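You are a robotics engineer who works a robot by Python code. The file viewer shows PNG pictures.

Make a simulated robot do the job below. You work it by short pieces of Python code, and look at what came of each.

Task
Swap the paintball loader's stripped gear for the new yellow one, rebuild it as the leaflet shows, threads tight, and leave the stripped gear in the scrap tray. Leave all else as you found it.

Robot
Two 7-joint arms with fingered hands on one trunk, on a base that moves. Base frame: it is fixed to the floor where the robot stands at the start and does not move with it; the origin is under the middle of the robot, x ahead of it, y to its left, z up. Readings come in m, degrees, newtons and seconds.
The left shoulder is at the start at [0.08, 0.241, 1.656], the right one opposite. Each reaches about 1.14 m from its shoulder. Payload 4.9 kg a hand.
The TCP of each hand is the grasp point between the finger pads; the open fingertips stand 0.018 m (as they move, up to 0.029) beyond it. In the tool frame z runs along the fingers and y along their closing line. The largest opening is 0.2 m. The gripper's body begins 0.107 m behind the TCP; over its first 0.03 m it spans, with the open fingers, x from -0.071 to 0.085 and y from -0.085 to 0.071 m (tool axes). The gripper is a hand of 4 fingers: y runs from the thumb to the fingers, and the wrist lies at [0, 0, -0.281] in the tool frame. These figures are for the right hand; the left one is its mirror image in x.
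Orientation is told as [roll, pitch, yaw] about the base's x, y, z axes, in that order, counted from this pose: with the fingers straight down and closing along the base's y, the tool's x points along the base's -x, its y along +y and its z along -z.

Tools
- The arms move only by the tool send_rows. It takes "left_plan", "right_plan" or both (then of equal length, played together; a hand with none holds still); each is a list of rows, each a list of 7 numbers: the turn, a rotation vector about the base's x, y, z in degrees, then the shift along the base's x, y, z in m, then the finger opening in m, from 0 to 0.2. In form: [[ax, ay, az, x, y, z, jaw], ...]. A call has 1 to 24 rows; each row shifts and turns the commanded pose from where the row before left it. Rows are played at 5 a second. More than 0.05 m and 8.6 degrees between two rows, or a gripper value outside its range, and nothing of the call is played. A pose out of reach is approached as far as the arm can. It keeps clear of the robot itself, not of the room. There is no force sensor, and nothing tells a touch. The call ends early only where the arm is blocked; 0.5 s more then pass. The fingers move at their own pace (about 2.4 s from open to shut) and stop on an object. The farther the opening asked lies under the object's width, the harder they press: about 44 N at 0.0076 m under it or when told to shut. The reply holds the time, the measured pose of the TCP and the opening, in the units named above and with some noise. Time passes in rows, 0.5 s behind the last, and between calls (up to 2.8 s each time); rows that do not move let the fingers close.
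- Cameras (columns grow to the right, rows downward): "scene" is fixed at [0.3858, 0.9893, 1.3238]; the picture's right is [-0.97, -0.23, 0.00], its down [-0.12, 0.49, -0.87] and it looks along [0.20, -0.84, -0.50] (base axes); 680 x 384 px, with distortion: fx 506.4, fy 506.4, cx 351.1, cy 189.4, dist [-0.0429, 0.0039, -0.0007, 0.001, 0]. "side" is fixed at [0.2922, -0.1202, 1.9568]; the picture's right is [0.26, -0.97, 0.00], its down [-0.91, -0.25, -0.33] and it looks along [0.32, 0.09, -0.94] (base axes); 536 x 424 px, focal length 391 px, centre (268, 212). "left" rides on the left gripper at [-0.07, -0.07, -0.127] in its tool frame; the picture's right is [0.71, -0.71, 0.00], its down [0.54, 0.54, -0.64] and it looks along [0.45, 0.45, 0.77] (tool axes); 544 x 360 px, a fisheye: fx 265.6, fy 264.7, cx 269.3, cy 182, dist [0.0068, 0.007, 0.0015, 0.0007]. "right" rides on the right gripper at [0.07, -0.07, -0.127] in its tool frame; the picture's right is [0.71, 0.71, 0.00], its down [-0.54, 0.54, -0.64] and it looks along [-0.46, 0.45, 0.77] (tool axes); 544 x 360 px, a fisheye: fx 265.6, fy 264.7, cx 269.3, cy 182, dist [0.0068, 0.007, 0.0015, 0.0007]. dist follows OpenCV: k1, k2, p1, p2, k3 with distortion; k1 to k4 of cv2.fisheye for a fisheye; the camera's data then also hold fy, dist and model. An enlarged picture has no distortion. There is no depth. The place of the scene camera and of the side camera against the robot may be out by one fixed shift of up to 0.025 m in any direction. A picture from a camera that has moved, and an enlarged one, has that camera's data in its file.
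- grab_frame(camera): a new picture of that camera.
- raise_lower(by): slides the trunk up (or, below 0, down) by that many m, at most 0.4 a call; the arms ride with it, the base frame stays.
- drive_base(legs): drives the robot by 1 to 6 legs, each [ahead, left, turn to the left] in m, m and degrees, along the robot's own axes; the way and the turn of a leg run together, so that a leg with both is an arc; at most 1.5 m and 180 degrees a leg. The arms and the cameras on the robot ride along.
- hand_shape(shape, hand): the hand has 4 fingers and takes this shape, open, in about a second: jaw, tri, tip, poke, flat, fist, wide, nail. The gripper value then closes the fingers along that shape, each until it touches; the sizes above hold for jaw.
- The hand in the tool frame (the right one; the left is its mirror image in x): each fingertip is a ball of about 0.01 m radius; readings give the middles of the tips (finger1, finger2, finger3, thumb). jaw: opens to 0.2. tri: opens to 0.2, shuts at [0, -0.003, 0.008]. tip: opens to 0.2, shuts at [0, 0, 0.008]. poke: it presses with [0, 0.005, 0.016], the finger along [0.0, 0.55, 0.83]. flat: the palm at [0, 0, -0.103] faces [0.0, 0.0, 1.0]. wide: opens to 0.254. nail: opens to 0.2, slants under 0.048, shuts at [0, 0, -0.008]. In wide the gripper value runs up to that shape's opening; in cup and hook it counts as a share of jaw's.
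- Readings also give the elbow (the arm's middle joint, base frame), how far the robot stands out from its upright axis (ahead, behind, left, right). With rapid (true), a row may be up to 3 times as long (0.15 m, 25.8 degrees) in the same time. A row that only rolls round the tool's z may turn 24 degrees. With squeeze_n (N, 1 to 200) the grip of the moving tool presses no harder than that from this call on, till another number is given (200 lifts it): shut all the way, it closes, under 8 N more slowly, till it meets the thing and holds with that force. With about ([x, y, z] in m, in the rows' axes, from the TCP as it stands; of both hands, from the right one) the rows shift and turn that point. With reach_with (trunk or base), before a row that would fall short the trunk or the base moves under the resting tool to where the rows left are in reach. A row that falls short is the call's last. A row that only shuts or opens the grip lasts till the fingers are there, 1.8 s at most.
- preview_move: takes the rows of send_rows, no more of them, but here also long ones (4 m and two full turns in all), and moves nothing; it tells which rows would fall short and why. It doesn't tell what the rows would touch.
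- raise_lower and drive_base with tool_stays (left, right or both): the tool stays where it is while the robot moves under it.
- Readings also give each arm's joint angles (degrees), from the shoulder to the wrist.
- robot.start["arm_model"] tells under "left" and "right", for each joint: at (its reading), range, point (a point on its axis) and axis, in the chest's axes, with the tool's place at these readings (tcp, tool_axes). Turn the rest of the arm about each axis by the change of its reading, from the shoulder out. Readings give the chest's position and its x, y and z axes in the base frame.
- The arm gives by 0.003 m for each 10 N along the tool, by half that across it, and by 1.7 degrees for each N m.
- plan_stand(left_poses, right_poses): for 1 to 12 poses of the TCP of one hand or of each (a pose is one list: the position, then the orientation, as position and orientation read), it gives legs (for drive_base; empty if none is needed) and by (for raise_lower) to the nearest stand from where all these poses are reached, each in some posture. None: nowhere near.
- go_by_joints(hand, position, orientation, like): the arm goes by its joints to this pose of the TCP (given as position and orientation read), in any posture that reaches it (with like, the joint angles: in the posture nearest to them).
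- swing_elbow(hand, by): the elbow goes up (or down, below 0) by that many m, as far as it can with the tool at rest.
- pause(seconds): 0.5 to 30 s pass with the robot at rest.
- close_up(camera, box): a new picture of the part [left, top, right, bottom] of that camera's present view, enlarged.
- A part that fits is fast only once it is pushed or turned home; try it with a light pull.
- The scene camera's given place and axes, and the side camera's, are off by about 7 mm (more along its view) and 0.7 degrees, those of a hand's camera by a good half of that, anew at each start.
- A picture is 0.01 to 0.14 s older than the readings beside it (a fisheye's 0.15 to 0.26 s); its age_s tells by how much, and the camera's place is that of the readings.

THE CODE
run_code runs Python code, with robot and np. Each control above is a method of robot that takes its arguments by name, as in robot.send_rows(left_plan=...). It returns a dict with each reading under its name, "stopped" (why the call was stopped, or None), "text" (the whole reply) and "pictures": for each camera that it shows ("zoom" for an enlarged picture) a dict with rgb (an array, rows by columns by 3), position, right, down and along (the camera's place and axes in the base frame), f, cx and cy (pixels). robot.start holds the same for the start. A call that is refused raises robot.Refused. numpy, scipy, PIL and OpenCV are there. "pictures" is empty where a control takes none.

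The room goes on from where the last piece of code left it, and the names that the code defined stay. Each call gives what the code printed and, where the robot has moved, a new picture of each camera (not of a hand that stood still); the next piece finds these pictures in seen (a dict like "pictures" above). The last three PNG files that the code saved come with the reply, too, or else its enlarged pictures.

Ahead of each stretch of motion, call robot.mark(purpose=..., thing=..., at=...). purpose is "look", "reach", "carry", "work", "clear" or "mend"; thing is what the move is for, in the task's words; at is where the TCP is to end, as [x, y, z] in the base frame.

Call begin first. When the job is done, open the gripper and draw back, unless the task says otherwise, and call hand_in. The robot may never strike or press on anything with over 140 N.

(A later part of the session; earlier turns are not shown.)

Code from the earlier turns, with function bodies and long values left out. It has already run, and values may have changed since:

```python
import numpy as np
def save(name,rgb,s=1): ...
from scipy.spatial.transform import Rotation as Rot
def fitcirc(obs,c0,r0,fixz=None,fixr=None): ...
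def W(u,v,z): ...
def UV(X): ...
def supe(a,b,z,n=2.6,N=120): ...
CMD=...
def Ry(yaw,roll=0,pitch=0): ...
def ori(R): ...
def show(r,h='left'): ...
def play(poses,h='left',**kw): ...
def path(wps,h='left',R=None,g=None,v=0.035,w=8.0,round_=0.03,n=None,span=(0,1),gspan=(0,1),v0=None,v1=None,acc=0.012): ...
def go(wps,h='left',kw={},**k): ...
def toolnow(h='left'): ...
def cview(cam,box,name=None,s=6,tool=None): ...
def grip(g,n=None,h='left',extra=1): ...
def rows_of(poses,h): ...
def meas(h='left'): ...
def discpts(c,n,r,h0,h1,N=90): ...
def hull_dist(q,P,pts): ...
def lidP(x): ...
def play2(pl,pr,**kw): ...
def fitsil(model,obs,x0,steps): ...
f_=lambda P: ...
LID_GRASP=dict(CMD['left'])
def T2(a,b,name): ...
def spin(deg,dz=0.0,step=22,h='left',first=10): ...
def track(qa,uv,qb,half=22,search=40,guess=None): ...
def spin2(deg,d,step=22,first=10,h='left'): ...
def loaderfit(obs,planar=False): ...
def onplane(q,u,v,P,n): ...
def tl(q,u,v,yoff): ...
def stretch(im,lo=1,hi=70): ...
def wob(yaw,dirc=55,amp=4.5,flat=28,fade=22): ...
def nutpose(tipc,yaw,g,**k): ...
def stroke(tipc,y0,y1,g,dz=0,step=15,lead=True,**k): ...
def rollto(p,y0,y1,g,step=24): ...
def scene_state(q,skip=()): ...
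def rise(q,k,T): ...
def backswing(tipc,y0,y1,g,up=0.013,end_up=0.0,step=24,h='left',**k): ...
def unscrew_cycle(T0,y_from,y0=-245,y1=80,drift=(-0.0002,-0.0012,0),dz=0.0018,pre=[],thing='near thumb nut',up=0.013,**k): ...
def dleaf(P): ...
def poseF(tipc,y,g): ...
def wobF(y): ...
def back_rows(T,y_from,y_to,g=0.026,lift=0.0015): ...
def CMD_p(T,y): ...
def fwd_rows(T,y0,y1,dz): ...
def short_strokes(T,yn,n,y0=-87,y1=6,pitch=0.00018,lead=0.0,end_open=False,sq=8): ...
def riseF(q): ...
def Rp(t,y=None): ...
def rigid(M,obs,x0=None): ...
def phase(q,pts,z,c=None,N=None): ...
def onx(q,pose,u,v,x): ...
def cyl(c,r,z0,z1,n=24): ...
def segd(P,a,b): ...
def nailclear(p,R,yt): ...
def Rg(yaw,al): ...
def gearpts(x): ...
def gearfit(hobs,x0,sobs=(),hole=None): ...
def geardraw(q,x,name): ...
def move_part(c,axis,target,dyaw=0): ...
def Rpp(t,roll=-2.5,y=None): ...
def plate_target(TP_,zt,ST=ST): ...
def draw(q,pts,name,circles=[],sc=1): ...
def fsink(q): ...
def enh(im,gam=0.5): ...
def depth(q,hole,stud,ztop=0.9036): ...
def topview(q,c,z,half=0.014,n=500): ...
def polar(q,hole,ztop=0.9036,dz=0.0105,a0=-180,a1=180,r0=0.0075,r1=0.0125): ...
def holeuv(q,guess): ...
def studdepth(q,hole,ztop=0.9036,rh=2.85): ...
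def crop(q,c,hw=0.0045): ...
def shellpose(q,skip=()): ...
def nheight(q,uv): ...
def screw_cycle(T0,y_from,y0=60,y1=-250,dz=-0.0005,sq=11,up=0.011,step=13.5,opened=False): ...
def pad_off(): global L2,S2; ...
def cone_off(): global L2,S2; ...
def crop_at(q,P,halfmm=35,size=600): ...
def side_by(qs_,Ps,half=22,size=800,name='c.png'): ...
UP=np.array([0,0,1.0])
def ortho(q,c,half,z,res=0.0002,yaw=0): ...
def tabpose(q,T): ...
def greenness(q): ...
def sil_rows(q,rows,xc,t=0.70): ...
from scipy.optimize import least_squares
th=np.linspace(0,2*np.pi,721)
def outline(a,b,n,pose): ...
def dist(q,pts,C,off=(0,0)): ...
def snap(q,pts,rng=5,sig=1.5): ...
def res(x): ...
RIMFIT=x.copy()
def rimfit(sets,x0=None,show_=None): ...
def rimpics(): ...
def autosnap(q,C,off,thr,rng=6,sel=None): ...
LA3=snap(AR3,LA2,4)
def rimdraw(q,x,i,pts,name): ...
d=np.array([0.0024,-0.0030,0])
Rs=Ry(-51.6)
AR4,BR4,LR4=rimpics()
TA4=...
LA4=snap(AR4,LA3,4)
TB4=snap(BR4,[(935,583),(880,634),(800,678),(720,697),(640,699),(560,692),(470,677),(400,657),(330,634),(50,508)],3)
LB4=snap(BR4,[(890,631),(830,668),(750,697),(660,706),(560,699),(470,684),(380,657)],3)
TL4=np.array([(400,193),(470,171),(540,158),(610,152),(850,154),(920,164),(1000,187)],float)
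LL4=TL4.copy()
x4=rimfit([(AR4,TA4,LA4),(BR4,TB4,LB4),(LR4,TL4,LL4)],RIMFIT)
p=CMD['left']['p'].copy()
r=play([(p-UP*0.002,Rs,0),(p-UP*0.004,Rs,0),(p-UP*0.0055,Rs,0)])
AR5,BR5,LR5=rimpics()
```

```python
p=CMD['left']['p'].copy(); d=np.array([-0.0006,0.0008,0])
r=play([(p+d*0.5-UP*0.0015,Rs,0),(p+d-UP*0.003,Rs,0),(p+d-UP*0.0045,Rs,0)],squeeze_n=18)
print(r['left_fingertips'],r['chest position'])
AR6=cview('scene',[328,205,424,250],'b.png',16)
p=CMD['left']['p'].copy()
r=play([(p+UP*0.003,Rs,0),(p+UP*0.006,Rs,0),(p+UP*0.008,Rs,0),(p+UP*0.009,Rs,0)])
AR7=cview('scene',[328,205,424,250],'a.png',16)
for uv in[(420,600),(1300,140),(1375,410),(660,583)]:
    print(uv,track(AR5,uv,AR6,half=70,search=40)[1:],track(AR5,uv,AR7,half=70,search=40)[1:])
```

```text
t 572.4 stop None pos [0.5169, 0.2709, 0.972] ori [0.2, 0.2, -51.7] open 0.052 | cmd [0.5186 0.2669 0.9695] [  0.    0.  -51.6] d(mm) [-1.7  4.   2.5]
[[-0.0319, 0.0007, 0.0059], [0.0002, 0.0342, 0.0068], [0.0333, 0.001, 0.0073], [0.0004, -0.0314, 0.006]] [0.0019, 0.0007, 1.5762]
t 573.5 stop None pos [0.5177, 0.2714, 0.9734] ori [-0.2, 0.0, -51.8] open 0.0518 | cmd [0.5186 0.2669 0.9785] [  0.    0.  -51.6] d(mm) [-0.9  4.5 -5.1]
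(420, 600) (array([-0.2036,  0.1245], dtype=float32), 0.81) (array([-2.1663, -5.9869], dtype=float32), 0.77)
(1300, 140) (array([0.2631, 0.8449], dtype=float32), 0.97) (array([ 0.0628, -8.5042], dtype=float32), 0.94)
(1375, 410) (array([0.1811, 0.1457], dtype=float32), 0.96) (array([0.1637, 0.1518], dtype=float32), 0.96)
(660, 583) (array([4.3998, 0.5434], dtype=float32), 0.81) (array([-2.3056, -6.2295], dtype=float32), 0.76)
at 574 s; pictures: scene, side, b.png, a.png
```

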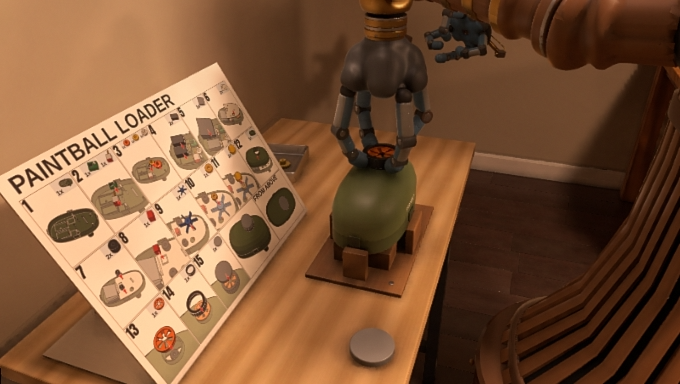

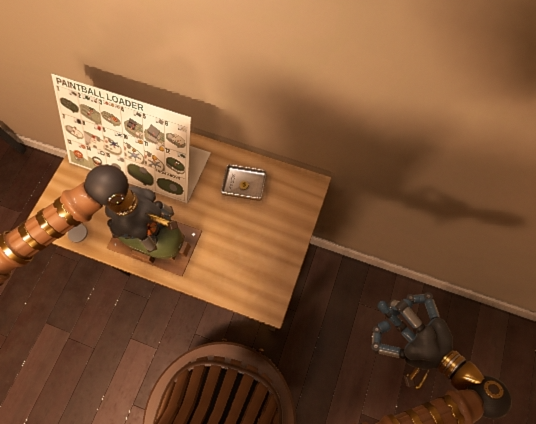

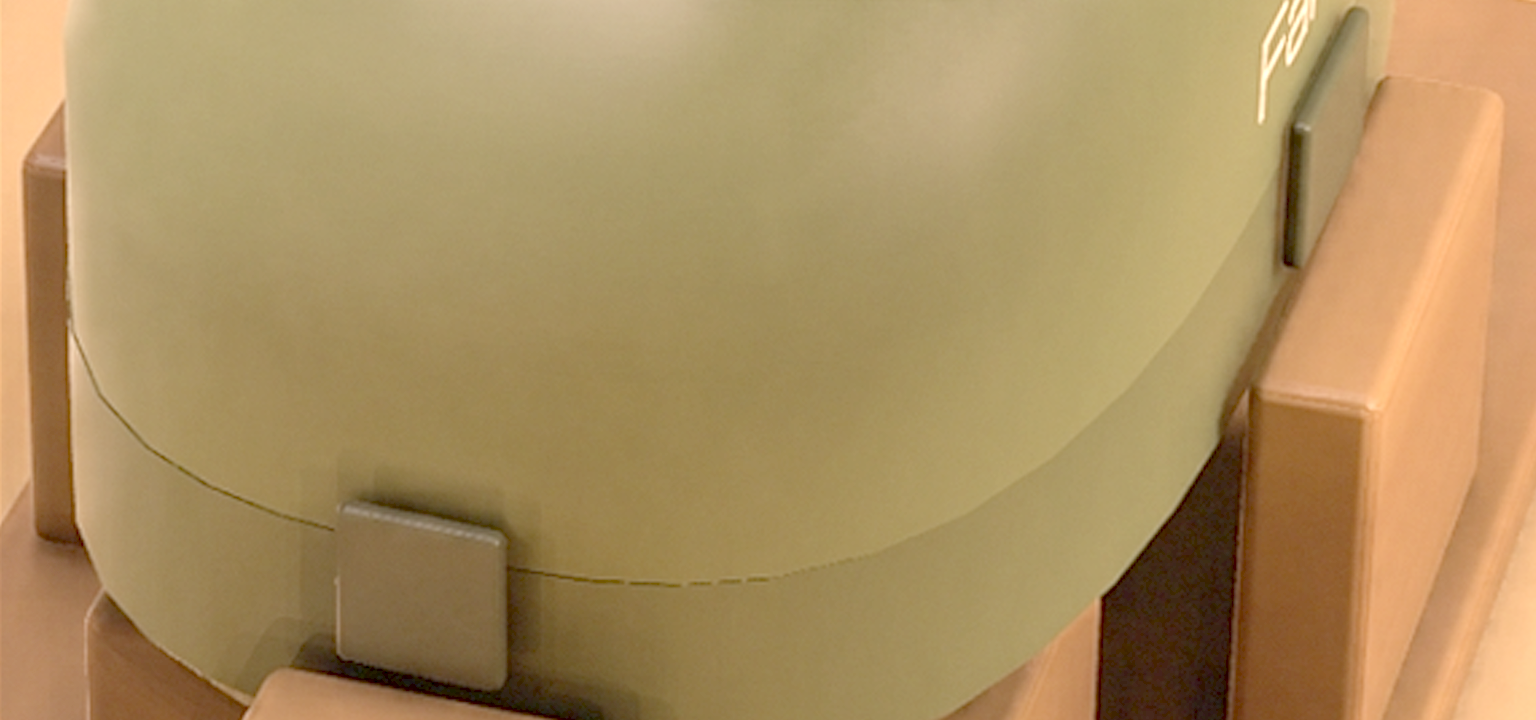

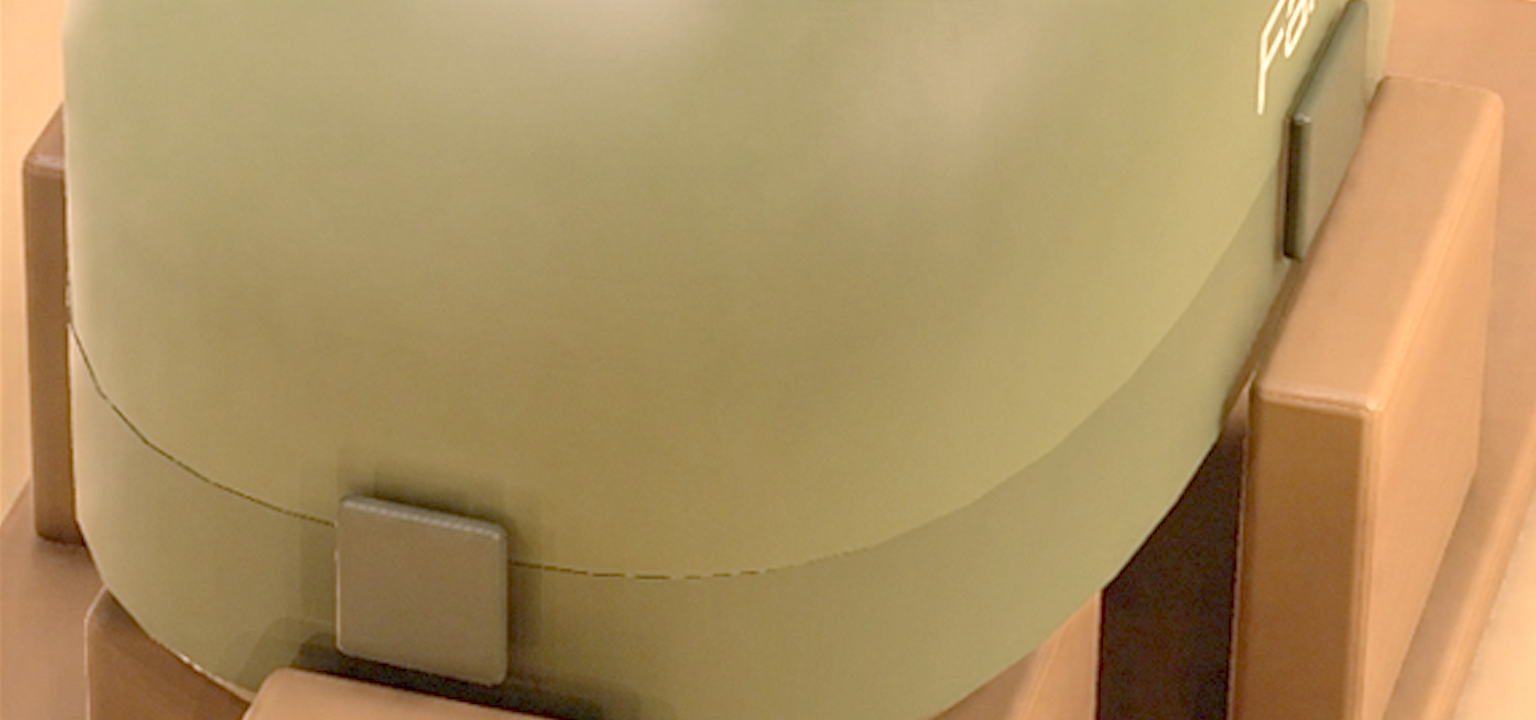

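```python
LS=cview('scene',[340,318,406,376],'a.png',16)
LB=cview('side',[60,216,96,250],'b.png',24)
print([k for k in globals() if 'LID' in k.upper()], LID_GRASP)
```

```text
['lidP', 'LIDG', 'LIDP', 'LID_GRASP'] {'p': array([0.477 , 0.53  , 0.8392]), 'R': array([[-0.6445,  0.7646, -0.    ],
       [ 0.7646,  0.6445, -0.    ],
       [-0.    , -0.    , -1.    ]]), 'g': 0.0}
at 574 s; pictures: a.png, b.png
```

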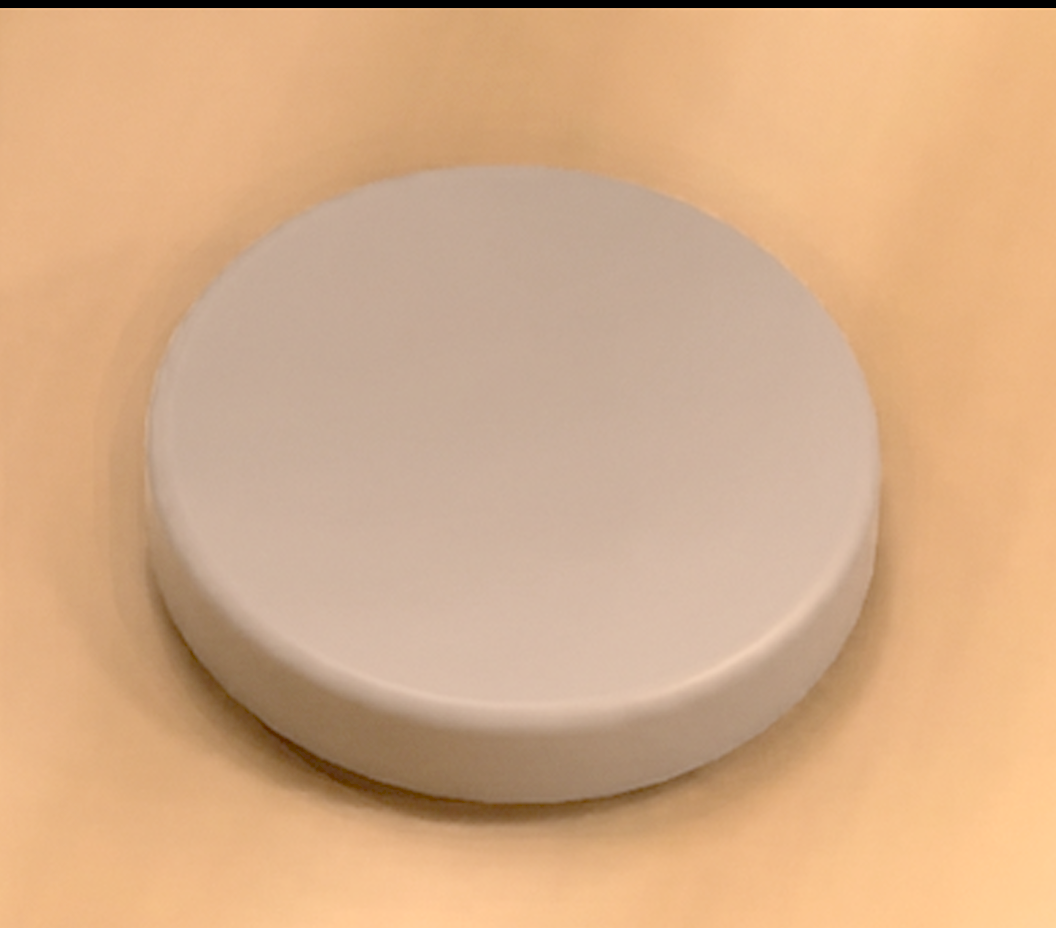

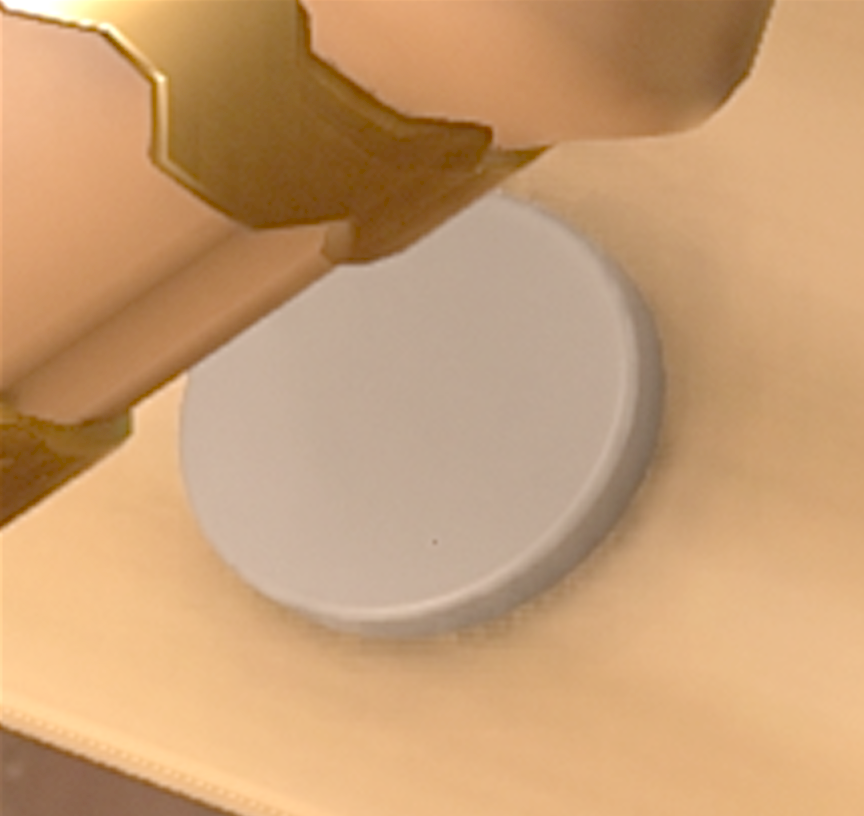

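```python
top=[(LS,[(148,430),(200,296),(330,199),(510,164),(690,202),(820,307),(876,440),(800,622),(680,695),(530,720),(380,693),(240,620)]),(LB,[(181,420),(200,520),(270,592),(370,617),(480,590),(570,520),(625,420),(625,320),(585,245),(520,200)])]
xt,e=fitcirc(top,[0.4765,0.532,0.834],0.029); print(xt,e)
bot=[(LS,[(160,590),(230,696),(370,777),(520,803),(680,775),(800,692),(868,585)]),(LB,[(400,637),(510,607),(600,540),(655,450),(660,360)])]
xb,e=fitcirc(bot,[0.4765,0.532,0.826],0.029); print(xb,e)
LID_T=xt
```

```text
[0.4777 0.5316 0.831  0.0284] 0.00015
[0.4778 0.5318 0.8227 0.0288] 0.00015
at 574 s; pictures: none, as the robot has not moved
```

```python
p=CMD['left']['p'].copy()
robot.mark(purpose='clear',thing='top shell',at=[0.517,0.275,1.01])
p1=p-UP*0.004+np.array([-0.0005,0.0008,0])
r=play([((p+p1)/2,Rs,0),(p1,Rs,0),(p1,Rs,0.078)])
GL=np.array([0.4785,0.5297,0.8428])
robot.mark(purpose='reach',thing='lid',at=GL.tolist())
pp=path([[p1[0]-0.001,p1[1]+0.002,1.018],[0.4785,0.5297,1.005],GL],R=Ry(-50),g=0.078,v=0.04,v0=0.008,v1=0.004,round_=0.07,acc=0.010)
print(len(pp)); print(np.round([x[0] for x in pp],3))
```

```text
t 575.4 stop None pos [0.5176, 0.2713, 0.9718] ori [-0.1, 0.0, -51.8] open 0.0781 | cmd [0.5181 0.2677 0.9745] [  0.    0.  -51.6] d(mm) [-0.5  3.6 -2.7]
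14
[[0.518 0.268 0.987]
 [0.517 0.272 1.009]
 [0.512 0.301 1.016]
 [0.507 0.34  1.014]
 [0.501 0.379 1.013]
 [0.495 0.418 1.011]
 [0.489 0.457 1.009]
 [0.484 0.495 1.001]
 [0.48  0.522 0.974]
 [0.479 0.53  0.936]
 [0.478 0.53  0.898]
 [0.478 0.53  0.87 ]
 [0.478 0.53  0.852]
 [0.478 0.53  0.843]]
at 575 s; pictures: scene, left, side
```

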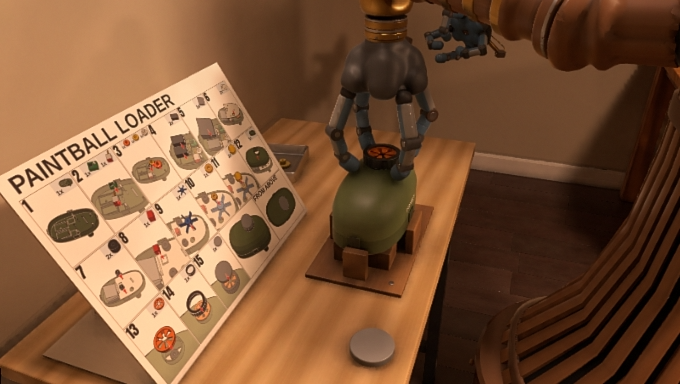

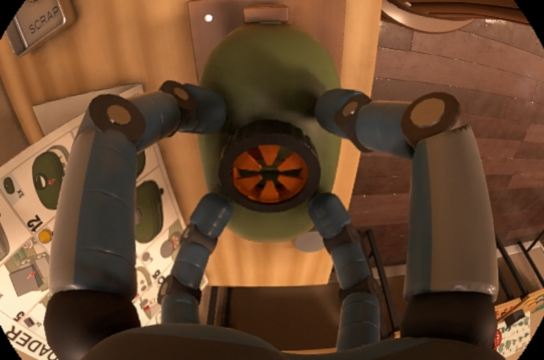

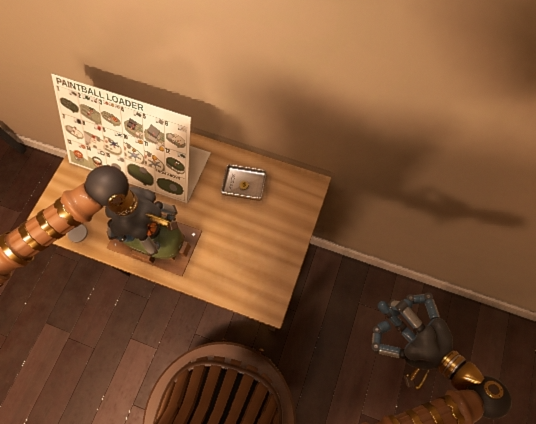

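```python
LC=cview('left',[190,90,350,240],None,6,tool=meas('left')); TC=meas('left')
r=play(pp)
print(r['left_fingertips'])
LL_=cview('left',[190,90,350,240],'l.png',6,tool=meas('left'))
CS=cview('scene',[355,132,410,178],'a.png',18)
CB=cview('side',[128,205,175,250],'b.png',20)
```

```text
t 578.6 stop None pos [0.4786, 0.5328, 0.8401] ori [-0.2, 0.2, -50.4] open 0.0775 | cmd [0.4785 0.5297 0.8428] [  0.   0. -50.] d(mm) [ 0.1  3.1 -2.7]
[[-0.0476, -0.0004, 0.008], [0.0011, 0.0488, 0.0074], [0.0496, -0.0001, 0.0085], [0.0003, -0.0492, 0.0073]]
at 579 s; pictures: scene, left, side, l.png, a.png, b.png
```

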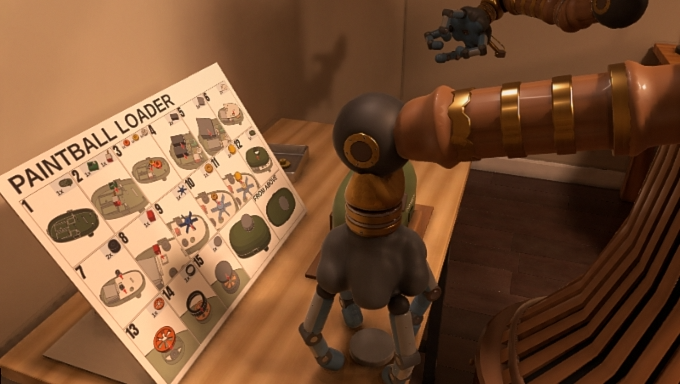

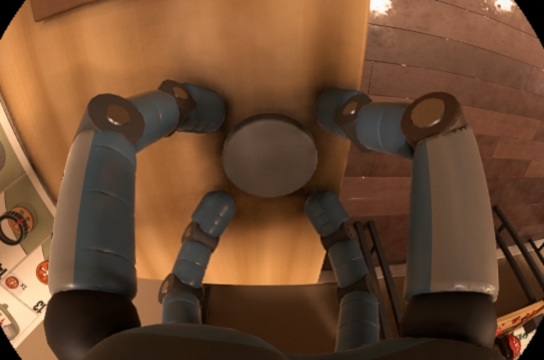

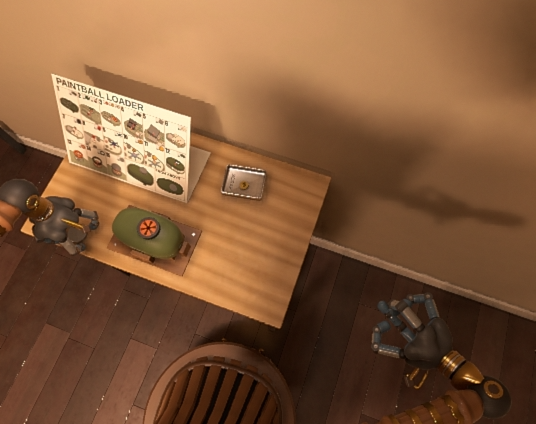

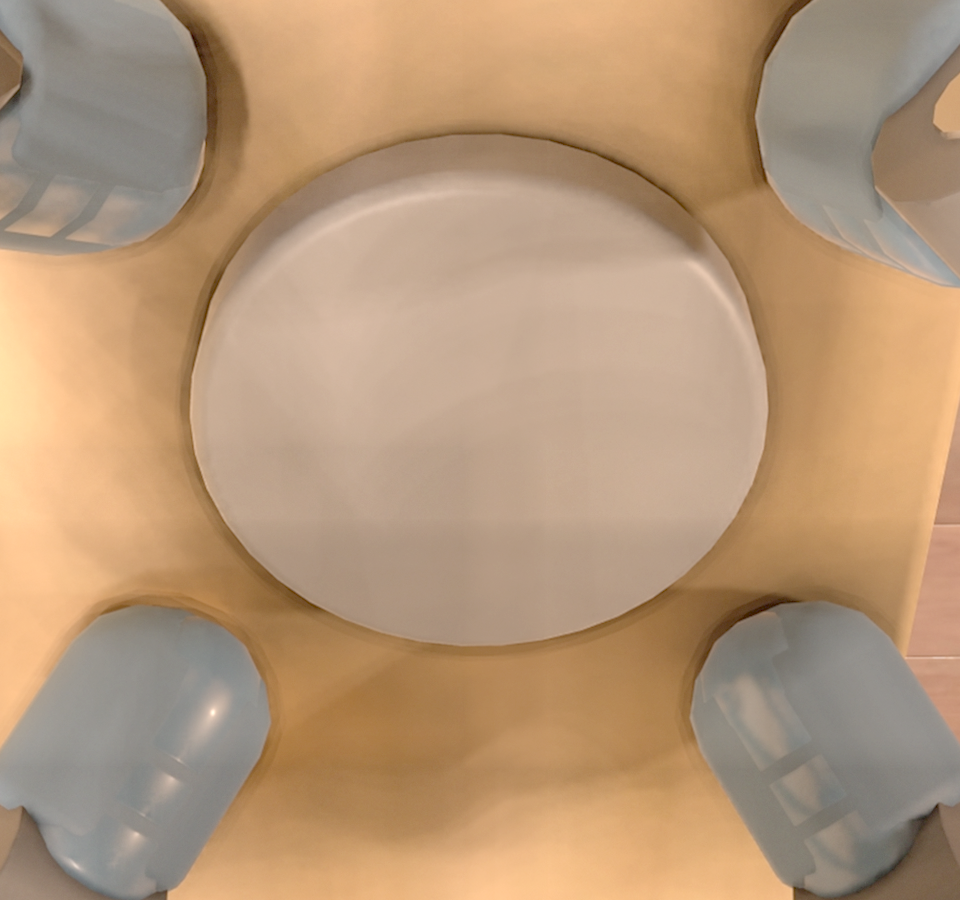

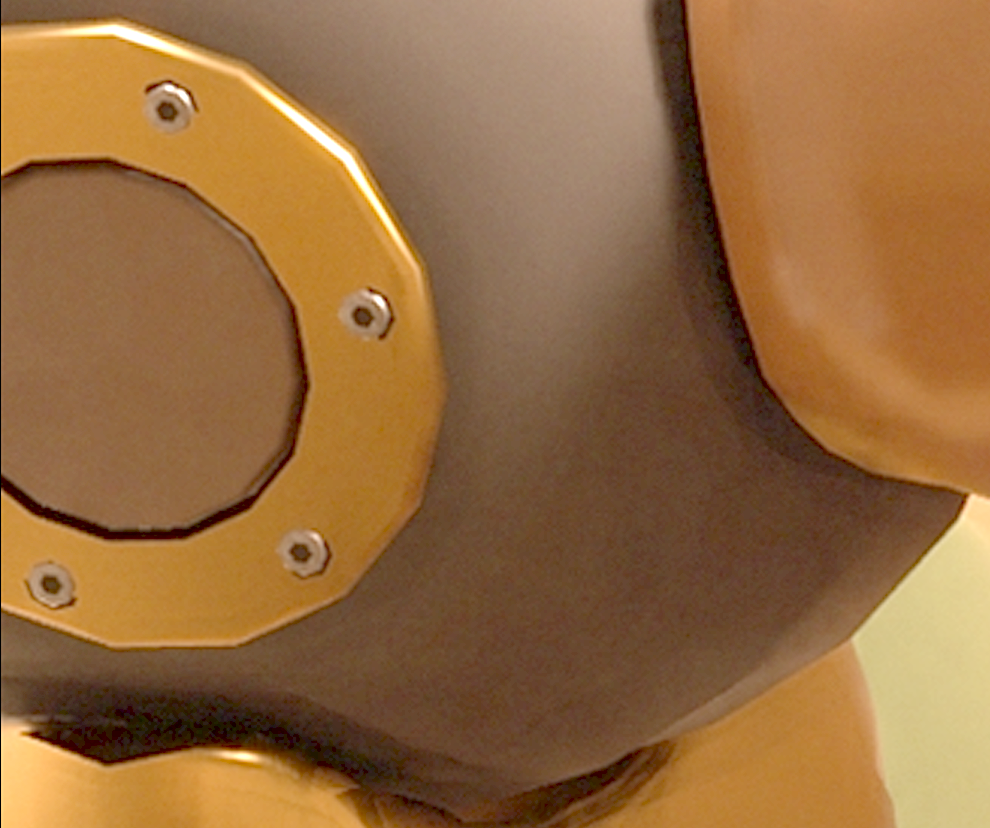

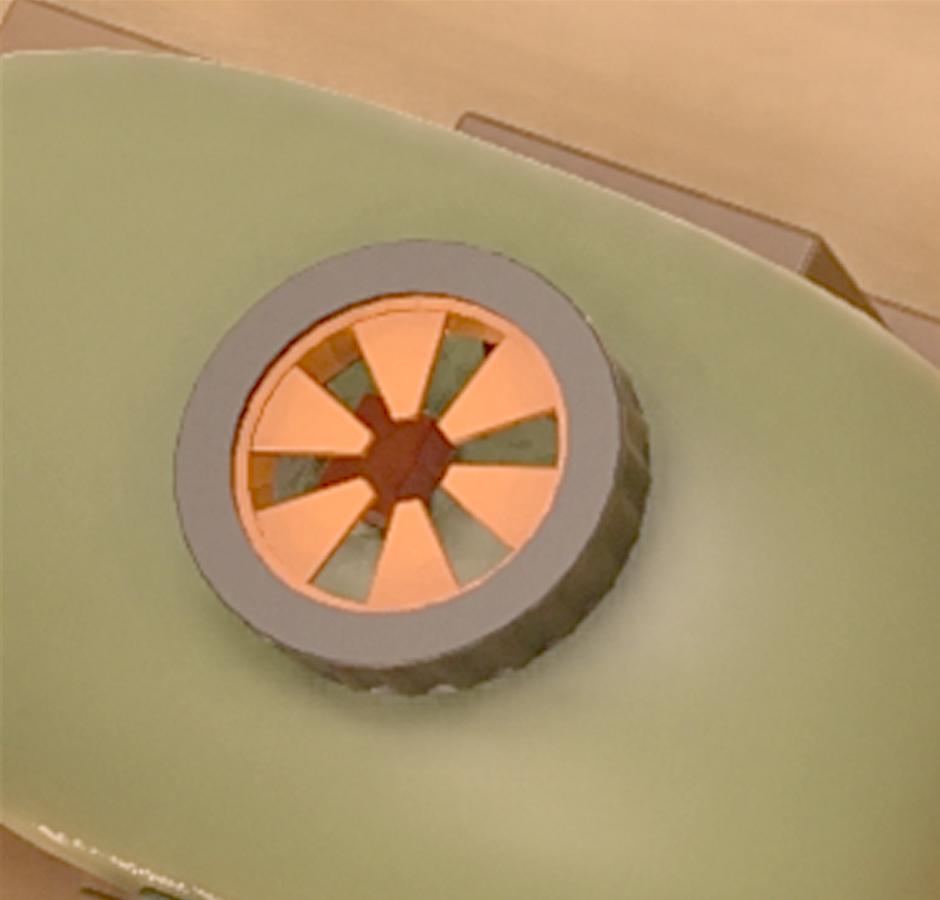

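```python
r=grip(0.0,9,extra=0)
TLid=meas('left')
LL2_=cview('left',[190,90,350,240],'l.png',6,tool=TLid)
save('a.png',enh(LC['rgb']))
LS2=cview('scene',[330,310,420,384],'b.png',12)
```

```text
t 580.1 stop None pos [0.477, 0.5336, 0.8392] ori [-0.5, 0.1, -50.0] open 0.0519 | cmd [0.4785 0.5297 0.8428] [  0.   0. -50.] d(mm) [-1.5  3.9 -3.6]
[[-0.0372, -0.0002, 0.0083], [0.0, 0.0379, 0.0084], [0.0342, -0.0006, 0.0085], [0.0004, -0.0357, 0.0085]]
at 580 s; pictures: scene, left, side, l.png, a.png, b.png
```

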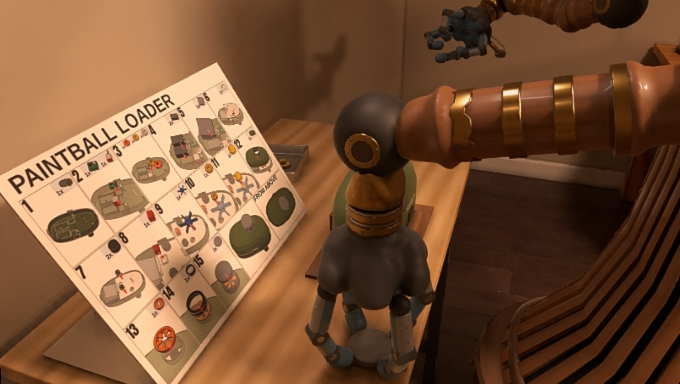

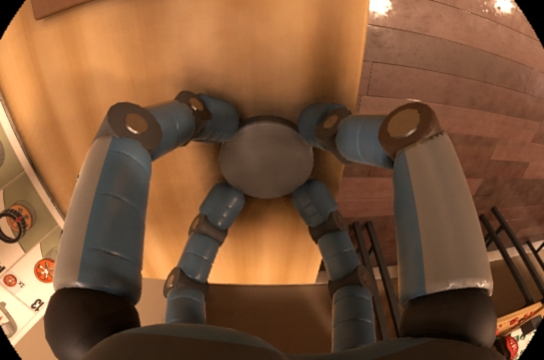

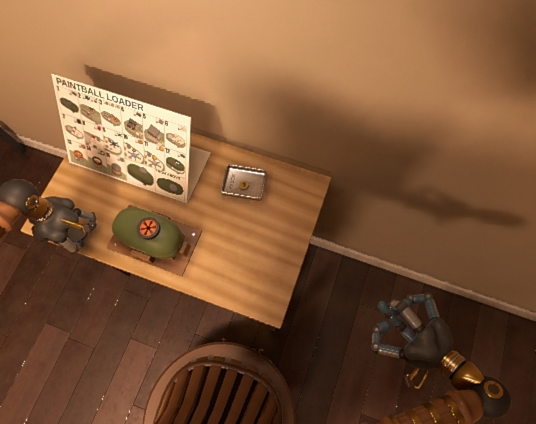

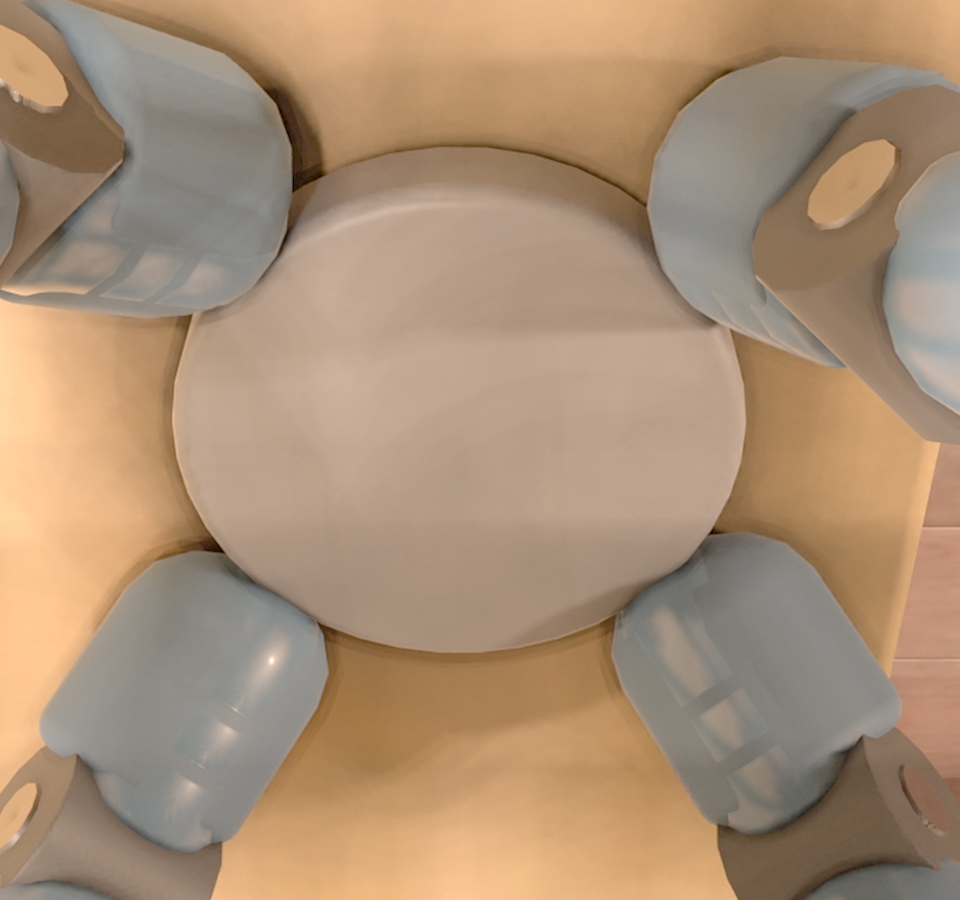

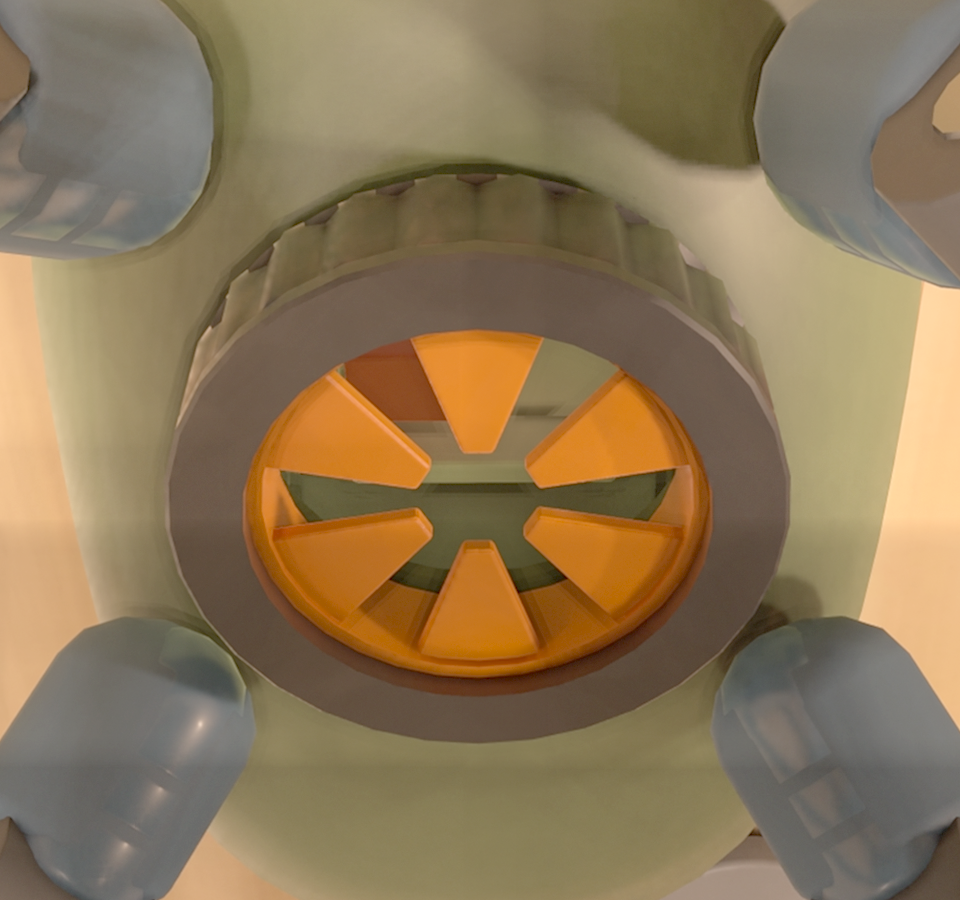

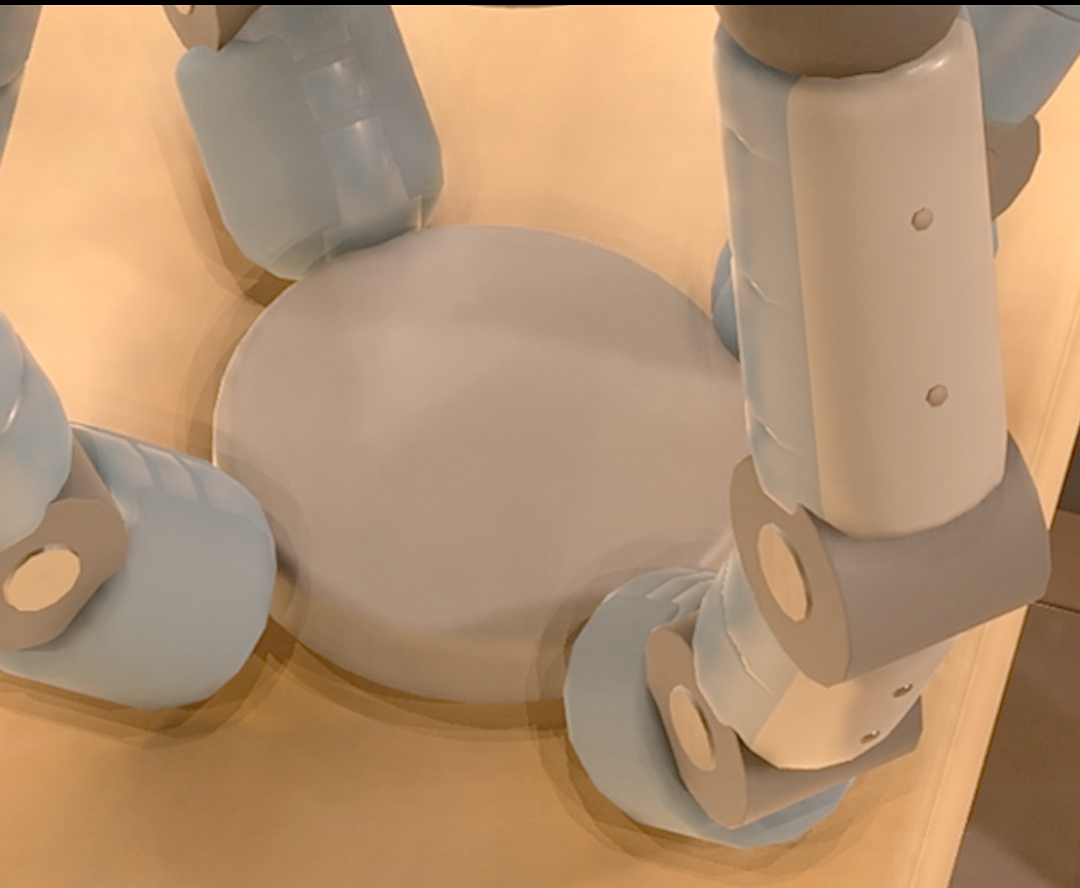

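```python
col_o=[(LC,[(167,500),(200,385),(330,280),(480,251),(630,283),(760,390),(789,500),(750,630),(620,718),(480,742),(340,717),(215,630)])]
col_i=[(LC,[(244,505),(290,403),(480,331),(665,403),(712,505),(660,628),(480,696),(300,628)])]
c1,e=fitcirc(col_o,[0.517,0.272,0.974],0.0295,fixr=0.0293); print('collar hand',c1,e,'tcp',TC[0])
c1i,e=fitcirc(col_i,[0.517,0.272,0.974],0.0223,fixr=0.0223); print('collar inner hand',c1i,e)
cb=[(CB,[(174,480),(215,345),(320,262),(430,239),(550,280),(612,380),(605,490),(520,607),(380,667),(250,625)])]
print('collar side',fitcirc(cb,[0.517,0.272,0.974],0.0295,fixz=0.974))
print('both',fitcirc(cb+col_o,[0.517,0.272,0.974],0.0295))
lt=[(LL2_,[(174,410),(195,510),(350,633),(460,651),(580,632),(728,500),(745,410),(600,225),(460,192),(330,222)])]
l1,e=fitcirc(lt,[0.478,0.533,0.833],0.0286,fixr=0.0286); print('lid top hand',l1,e,'rel',l1[:3]-TLid[0])
lb=[(LL2_,[(300,186),(380,156),(460,146),(540,155),(630,195)])]
print('lid bottom',fitcirc(lb,[0.478,0.533,0.825],0.029,fixr=0.029,fixz=l1[2]-0.0083))
```

```text
collar hand [0.5177 0.271  0.9764 0.0293] 0.00019 tcp [0.5176 0.2713 0.9718]
collar inner hand [0.518  0.2728 0.9745 0.0223] 9e-05
collar side (array([0.5174, 0.2728, 0.974 , 0.0296]), 0.00032)
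both (array([0.5176, 0.2726, 0.9745, 0.0297]), 0.00035)
lid top hand [0.479  0.5341 0.8298 0.0286] 0.00019 rel [ 0.002   0.0005 -0.0094]
lid bottom (array([0.4791, 0.5338, 0.8215, 0.029 ]), 6e-05)
at 580 s; pictures: none, as the robot has not moved
```

```python
HL=np.array([0.5168,0.2697,1.0005]); RL=Ry(-50)
robot.mark(purpose='carry',thing='lid',at=[0.5168,0.2697,0.993])
p=CMD['left']['p'].copy()
pp=path([[p[0],p[1],1.025],[HL[0],HL[1],1.035],HL],R=RL,v=0.038,v0=0.006,v1=0.004,round_=0.08,acc=0.008)
print(np.round([x[0] for x in pp],3))
r=play(pp)
print(r['left_fingertips'])
def lidpics():
    return cview('scene',[355,132,410,178],'a.png',18),cview('side',[128,205,175,250],'b.png',20),cview('left',[190,80,350,230],'l.png',6,tool=meas('left'))
S1_,B1_,L1_=lidpics()
```

```text
[[0.478 0.53  0.852]
 [0.478 0.53  0.869]
 [0.478 0.53  0.893]
 [0.478 0.53  0.924]
 [0.479 0.529 0.96 ]
 [0.48  0.518 0.994]
 [0.484 0.492 1.018]
 [0.489 0.458 1.027]
 [0.494 0.422 1.029]
 [0.5   0.386 1.031]
 [0.505 0.35  1.032]
 [0.51  0.315 1.033]
 [0.514 0.286 1.034]
 [0.517 0.27  1.023]
 [0.517 0.27  1.008]
 [0.517 0.27  1.   ]]
t 583.7 stop None pos [0.5163, 0.2736, 0.9968] ori [-0.5, 0.2, -50.0] open 0.0518 | cmd [0.5168 0.2697 1.0005] [  0.   0. -50.] d(mm) [-0.5  3.9 -3.7]
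[[-0.0372, -0.0002, 0.0083], [-0.0002, 0.037, 0.0081], [0.0342, -0.0006, 0.0085], [0.0002, -0.0339, 0.0083]]
at 584 s; pictures: scene, left, side, a.png, b.png, l.png
```

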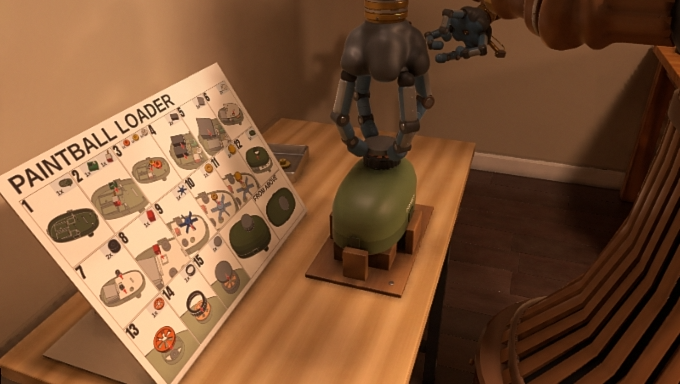

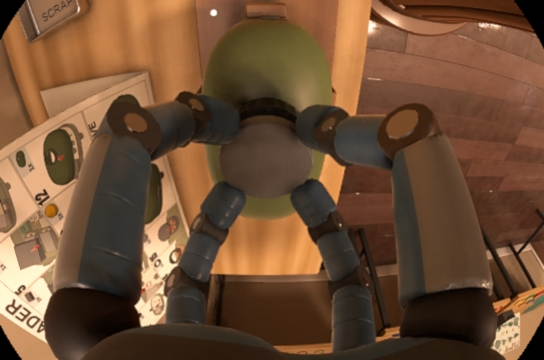

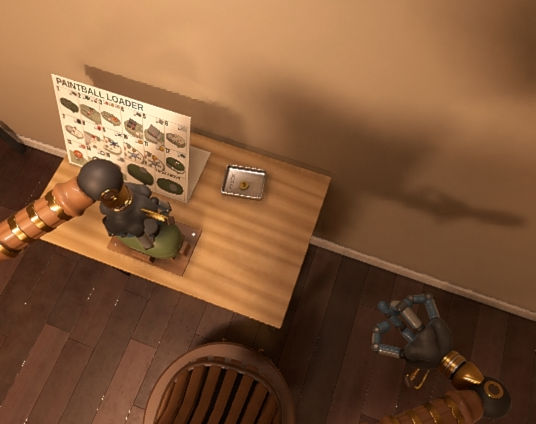

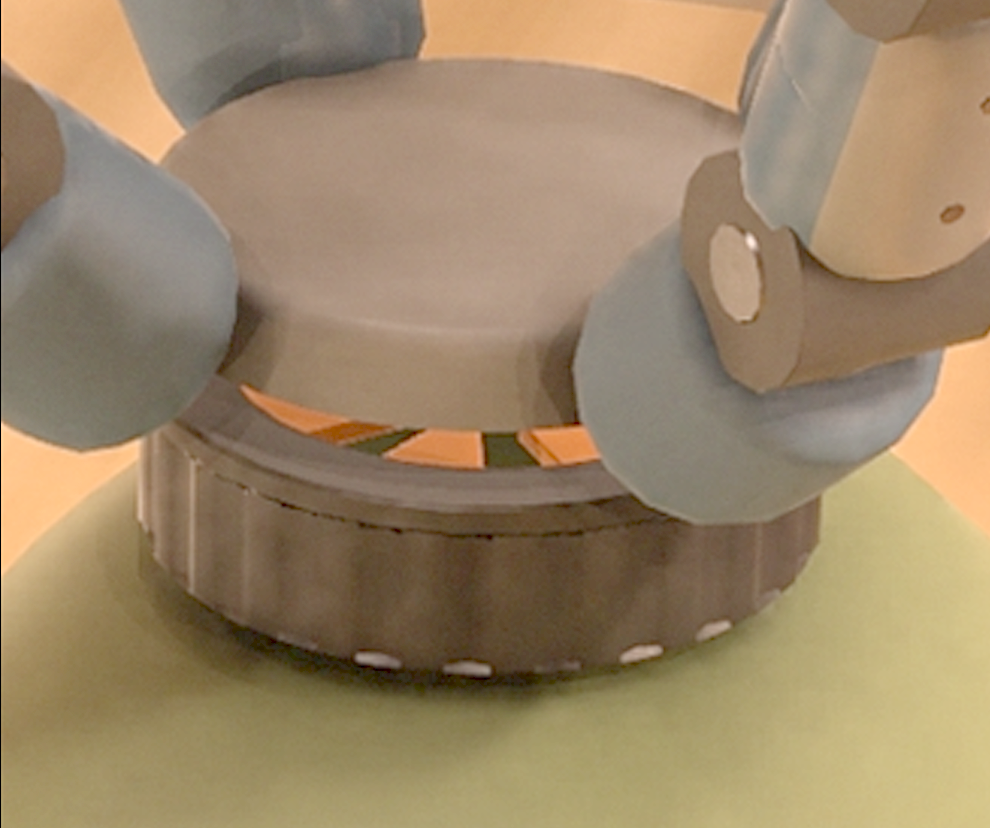

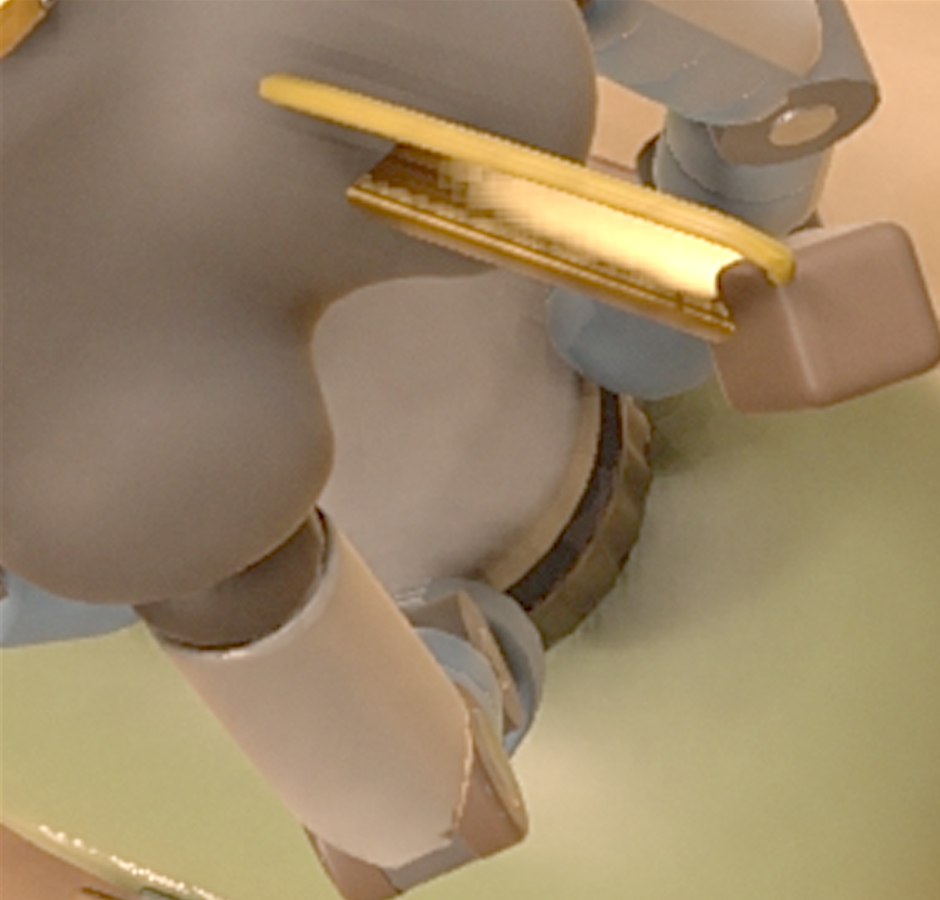

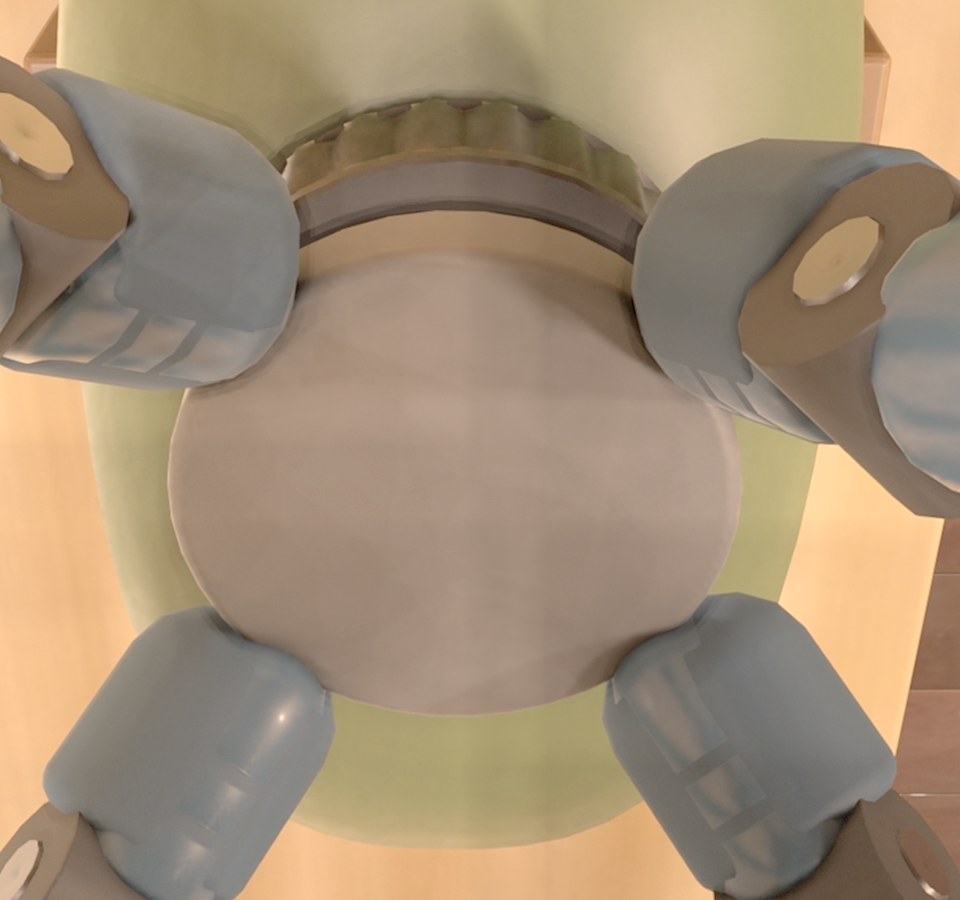

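```python
def circ(c,r,rx=0,ry=0):
    P=np.stack([r*np.cos(th),r*np.sin(th),0*th],1); return P@Rot.from_euler('xy',[rx,ry]).as_matrix().T+np.array(c)
def lidfit(sets):
    def res(x):
        c=np.array([x[0],x[1],0.9745]); Rm=Rot.from_euler('xy',x[5:7]).as_matrix(); b=c+x[2:5]
        Cs={'co':circ(c,0.0297),'ci':circ(c,0.0223),'lb':circ(b,x[13],*x[5:7]),'lt':circ(b+Rm[:,2]*x[14],x[13]-0.0005,*x[5:7])}; o=[]
        for i,(q_,D) in enumerate(sets):
            for k,pts in D.items(): o.append(dist(q_,np.array(pts,float),Cs[k],x[7+2*i:9+2*i]))
        o.append(x[7:13]*0.01); o.append(x[5:7]*10); o.append([(x[13]-0.029)*500,(x[14]-0.0083)*500]); return np.concatenate(o)
    s=least_squares(res,[0.5177,0.2727,0,0,0.006,0,0]+[0]*6+[0.029,0.0083],x_scale=[1e-3]*5+[.01]*2+[5]*6+[1e-3]*2,loss='soft_l1',f_scale=0.3); x=s.x
    print('collar',x[:2].round(4),'lid bottom - collar top mm',(x[2:5]*1000).round(2),'tilt',np.degrees(x[5:7]).round(2),x[7:13].round(1),x[13:].round(4),'rms',np.sqrt((s.fun**2).mean()).round(3)); return x
sn=lambda q_,p_,r_=4:snap(q_,p_,r_)
sets=[(S1_,{'lb':sn(S1_,[(255,392),(290,404),(370,423),(470,431),(560,424)]),'lt':sn(S1_,[(172,146),(220,108),(320,77),(450,58),(560,64),(660,85),(730,113)]),'co':sn(S1_,[(185,430),(240,462),(330,490),(430,505),(520,506),(610,498)]),'ci':sn(S1_,[(255,402),(310,437),(400,464),(490,469),(590,463)])}),
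(B1_,{'lb':sn(B1_,[(601,400),(598,445),(580,495),(548,552),(515,586)],3),'co':sn(B1_,[(618,400),(621,440),(605,495),(572,567),(535,604)],3)}),
(L1_,{'lb':sn(L1_,[(312,242),(370,220),(455,209),(540,220),(620,254)]),'co':sn(L1_,[(310,195),(370,171),(460,158),(560,173),(630,212)],3),'lt':[(168,480),(190,575),(340,696),(455,716),(590,684),(720,570),(741,480)]})]
xl=lidfit(sets)
```

```text
collar [0.5176 0.2725] lid bottom - collar top mm [0.2  0.69 7.24] tilt [-0.53  0.16] [  2.    5.2   3.3   3.9 -10.5  -5.6] [0.029 0.008] rms 0.206
at 584 s; pictures: none, as the robot has not moved
```

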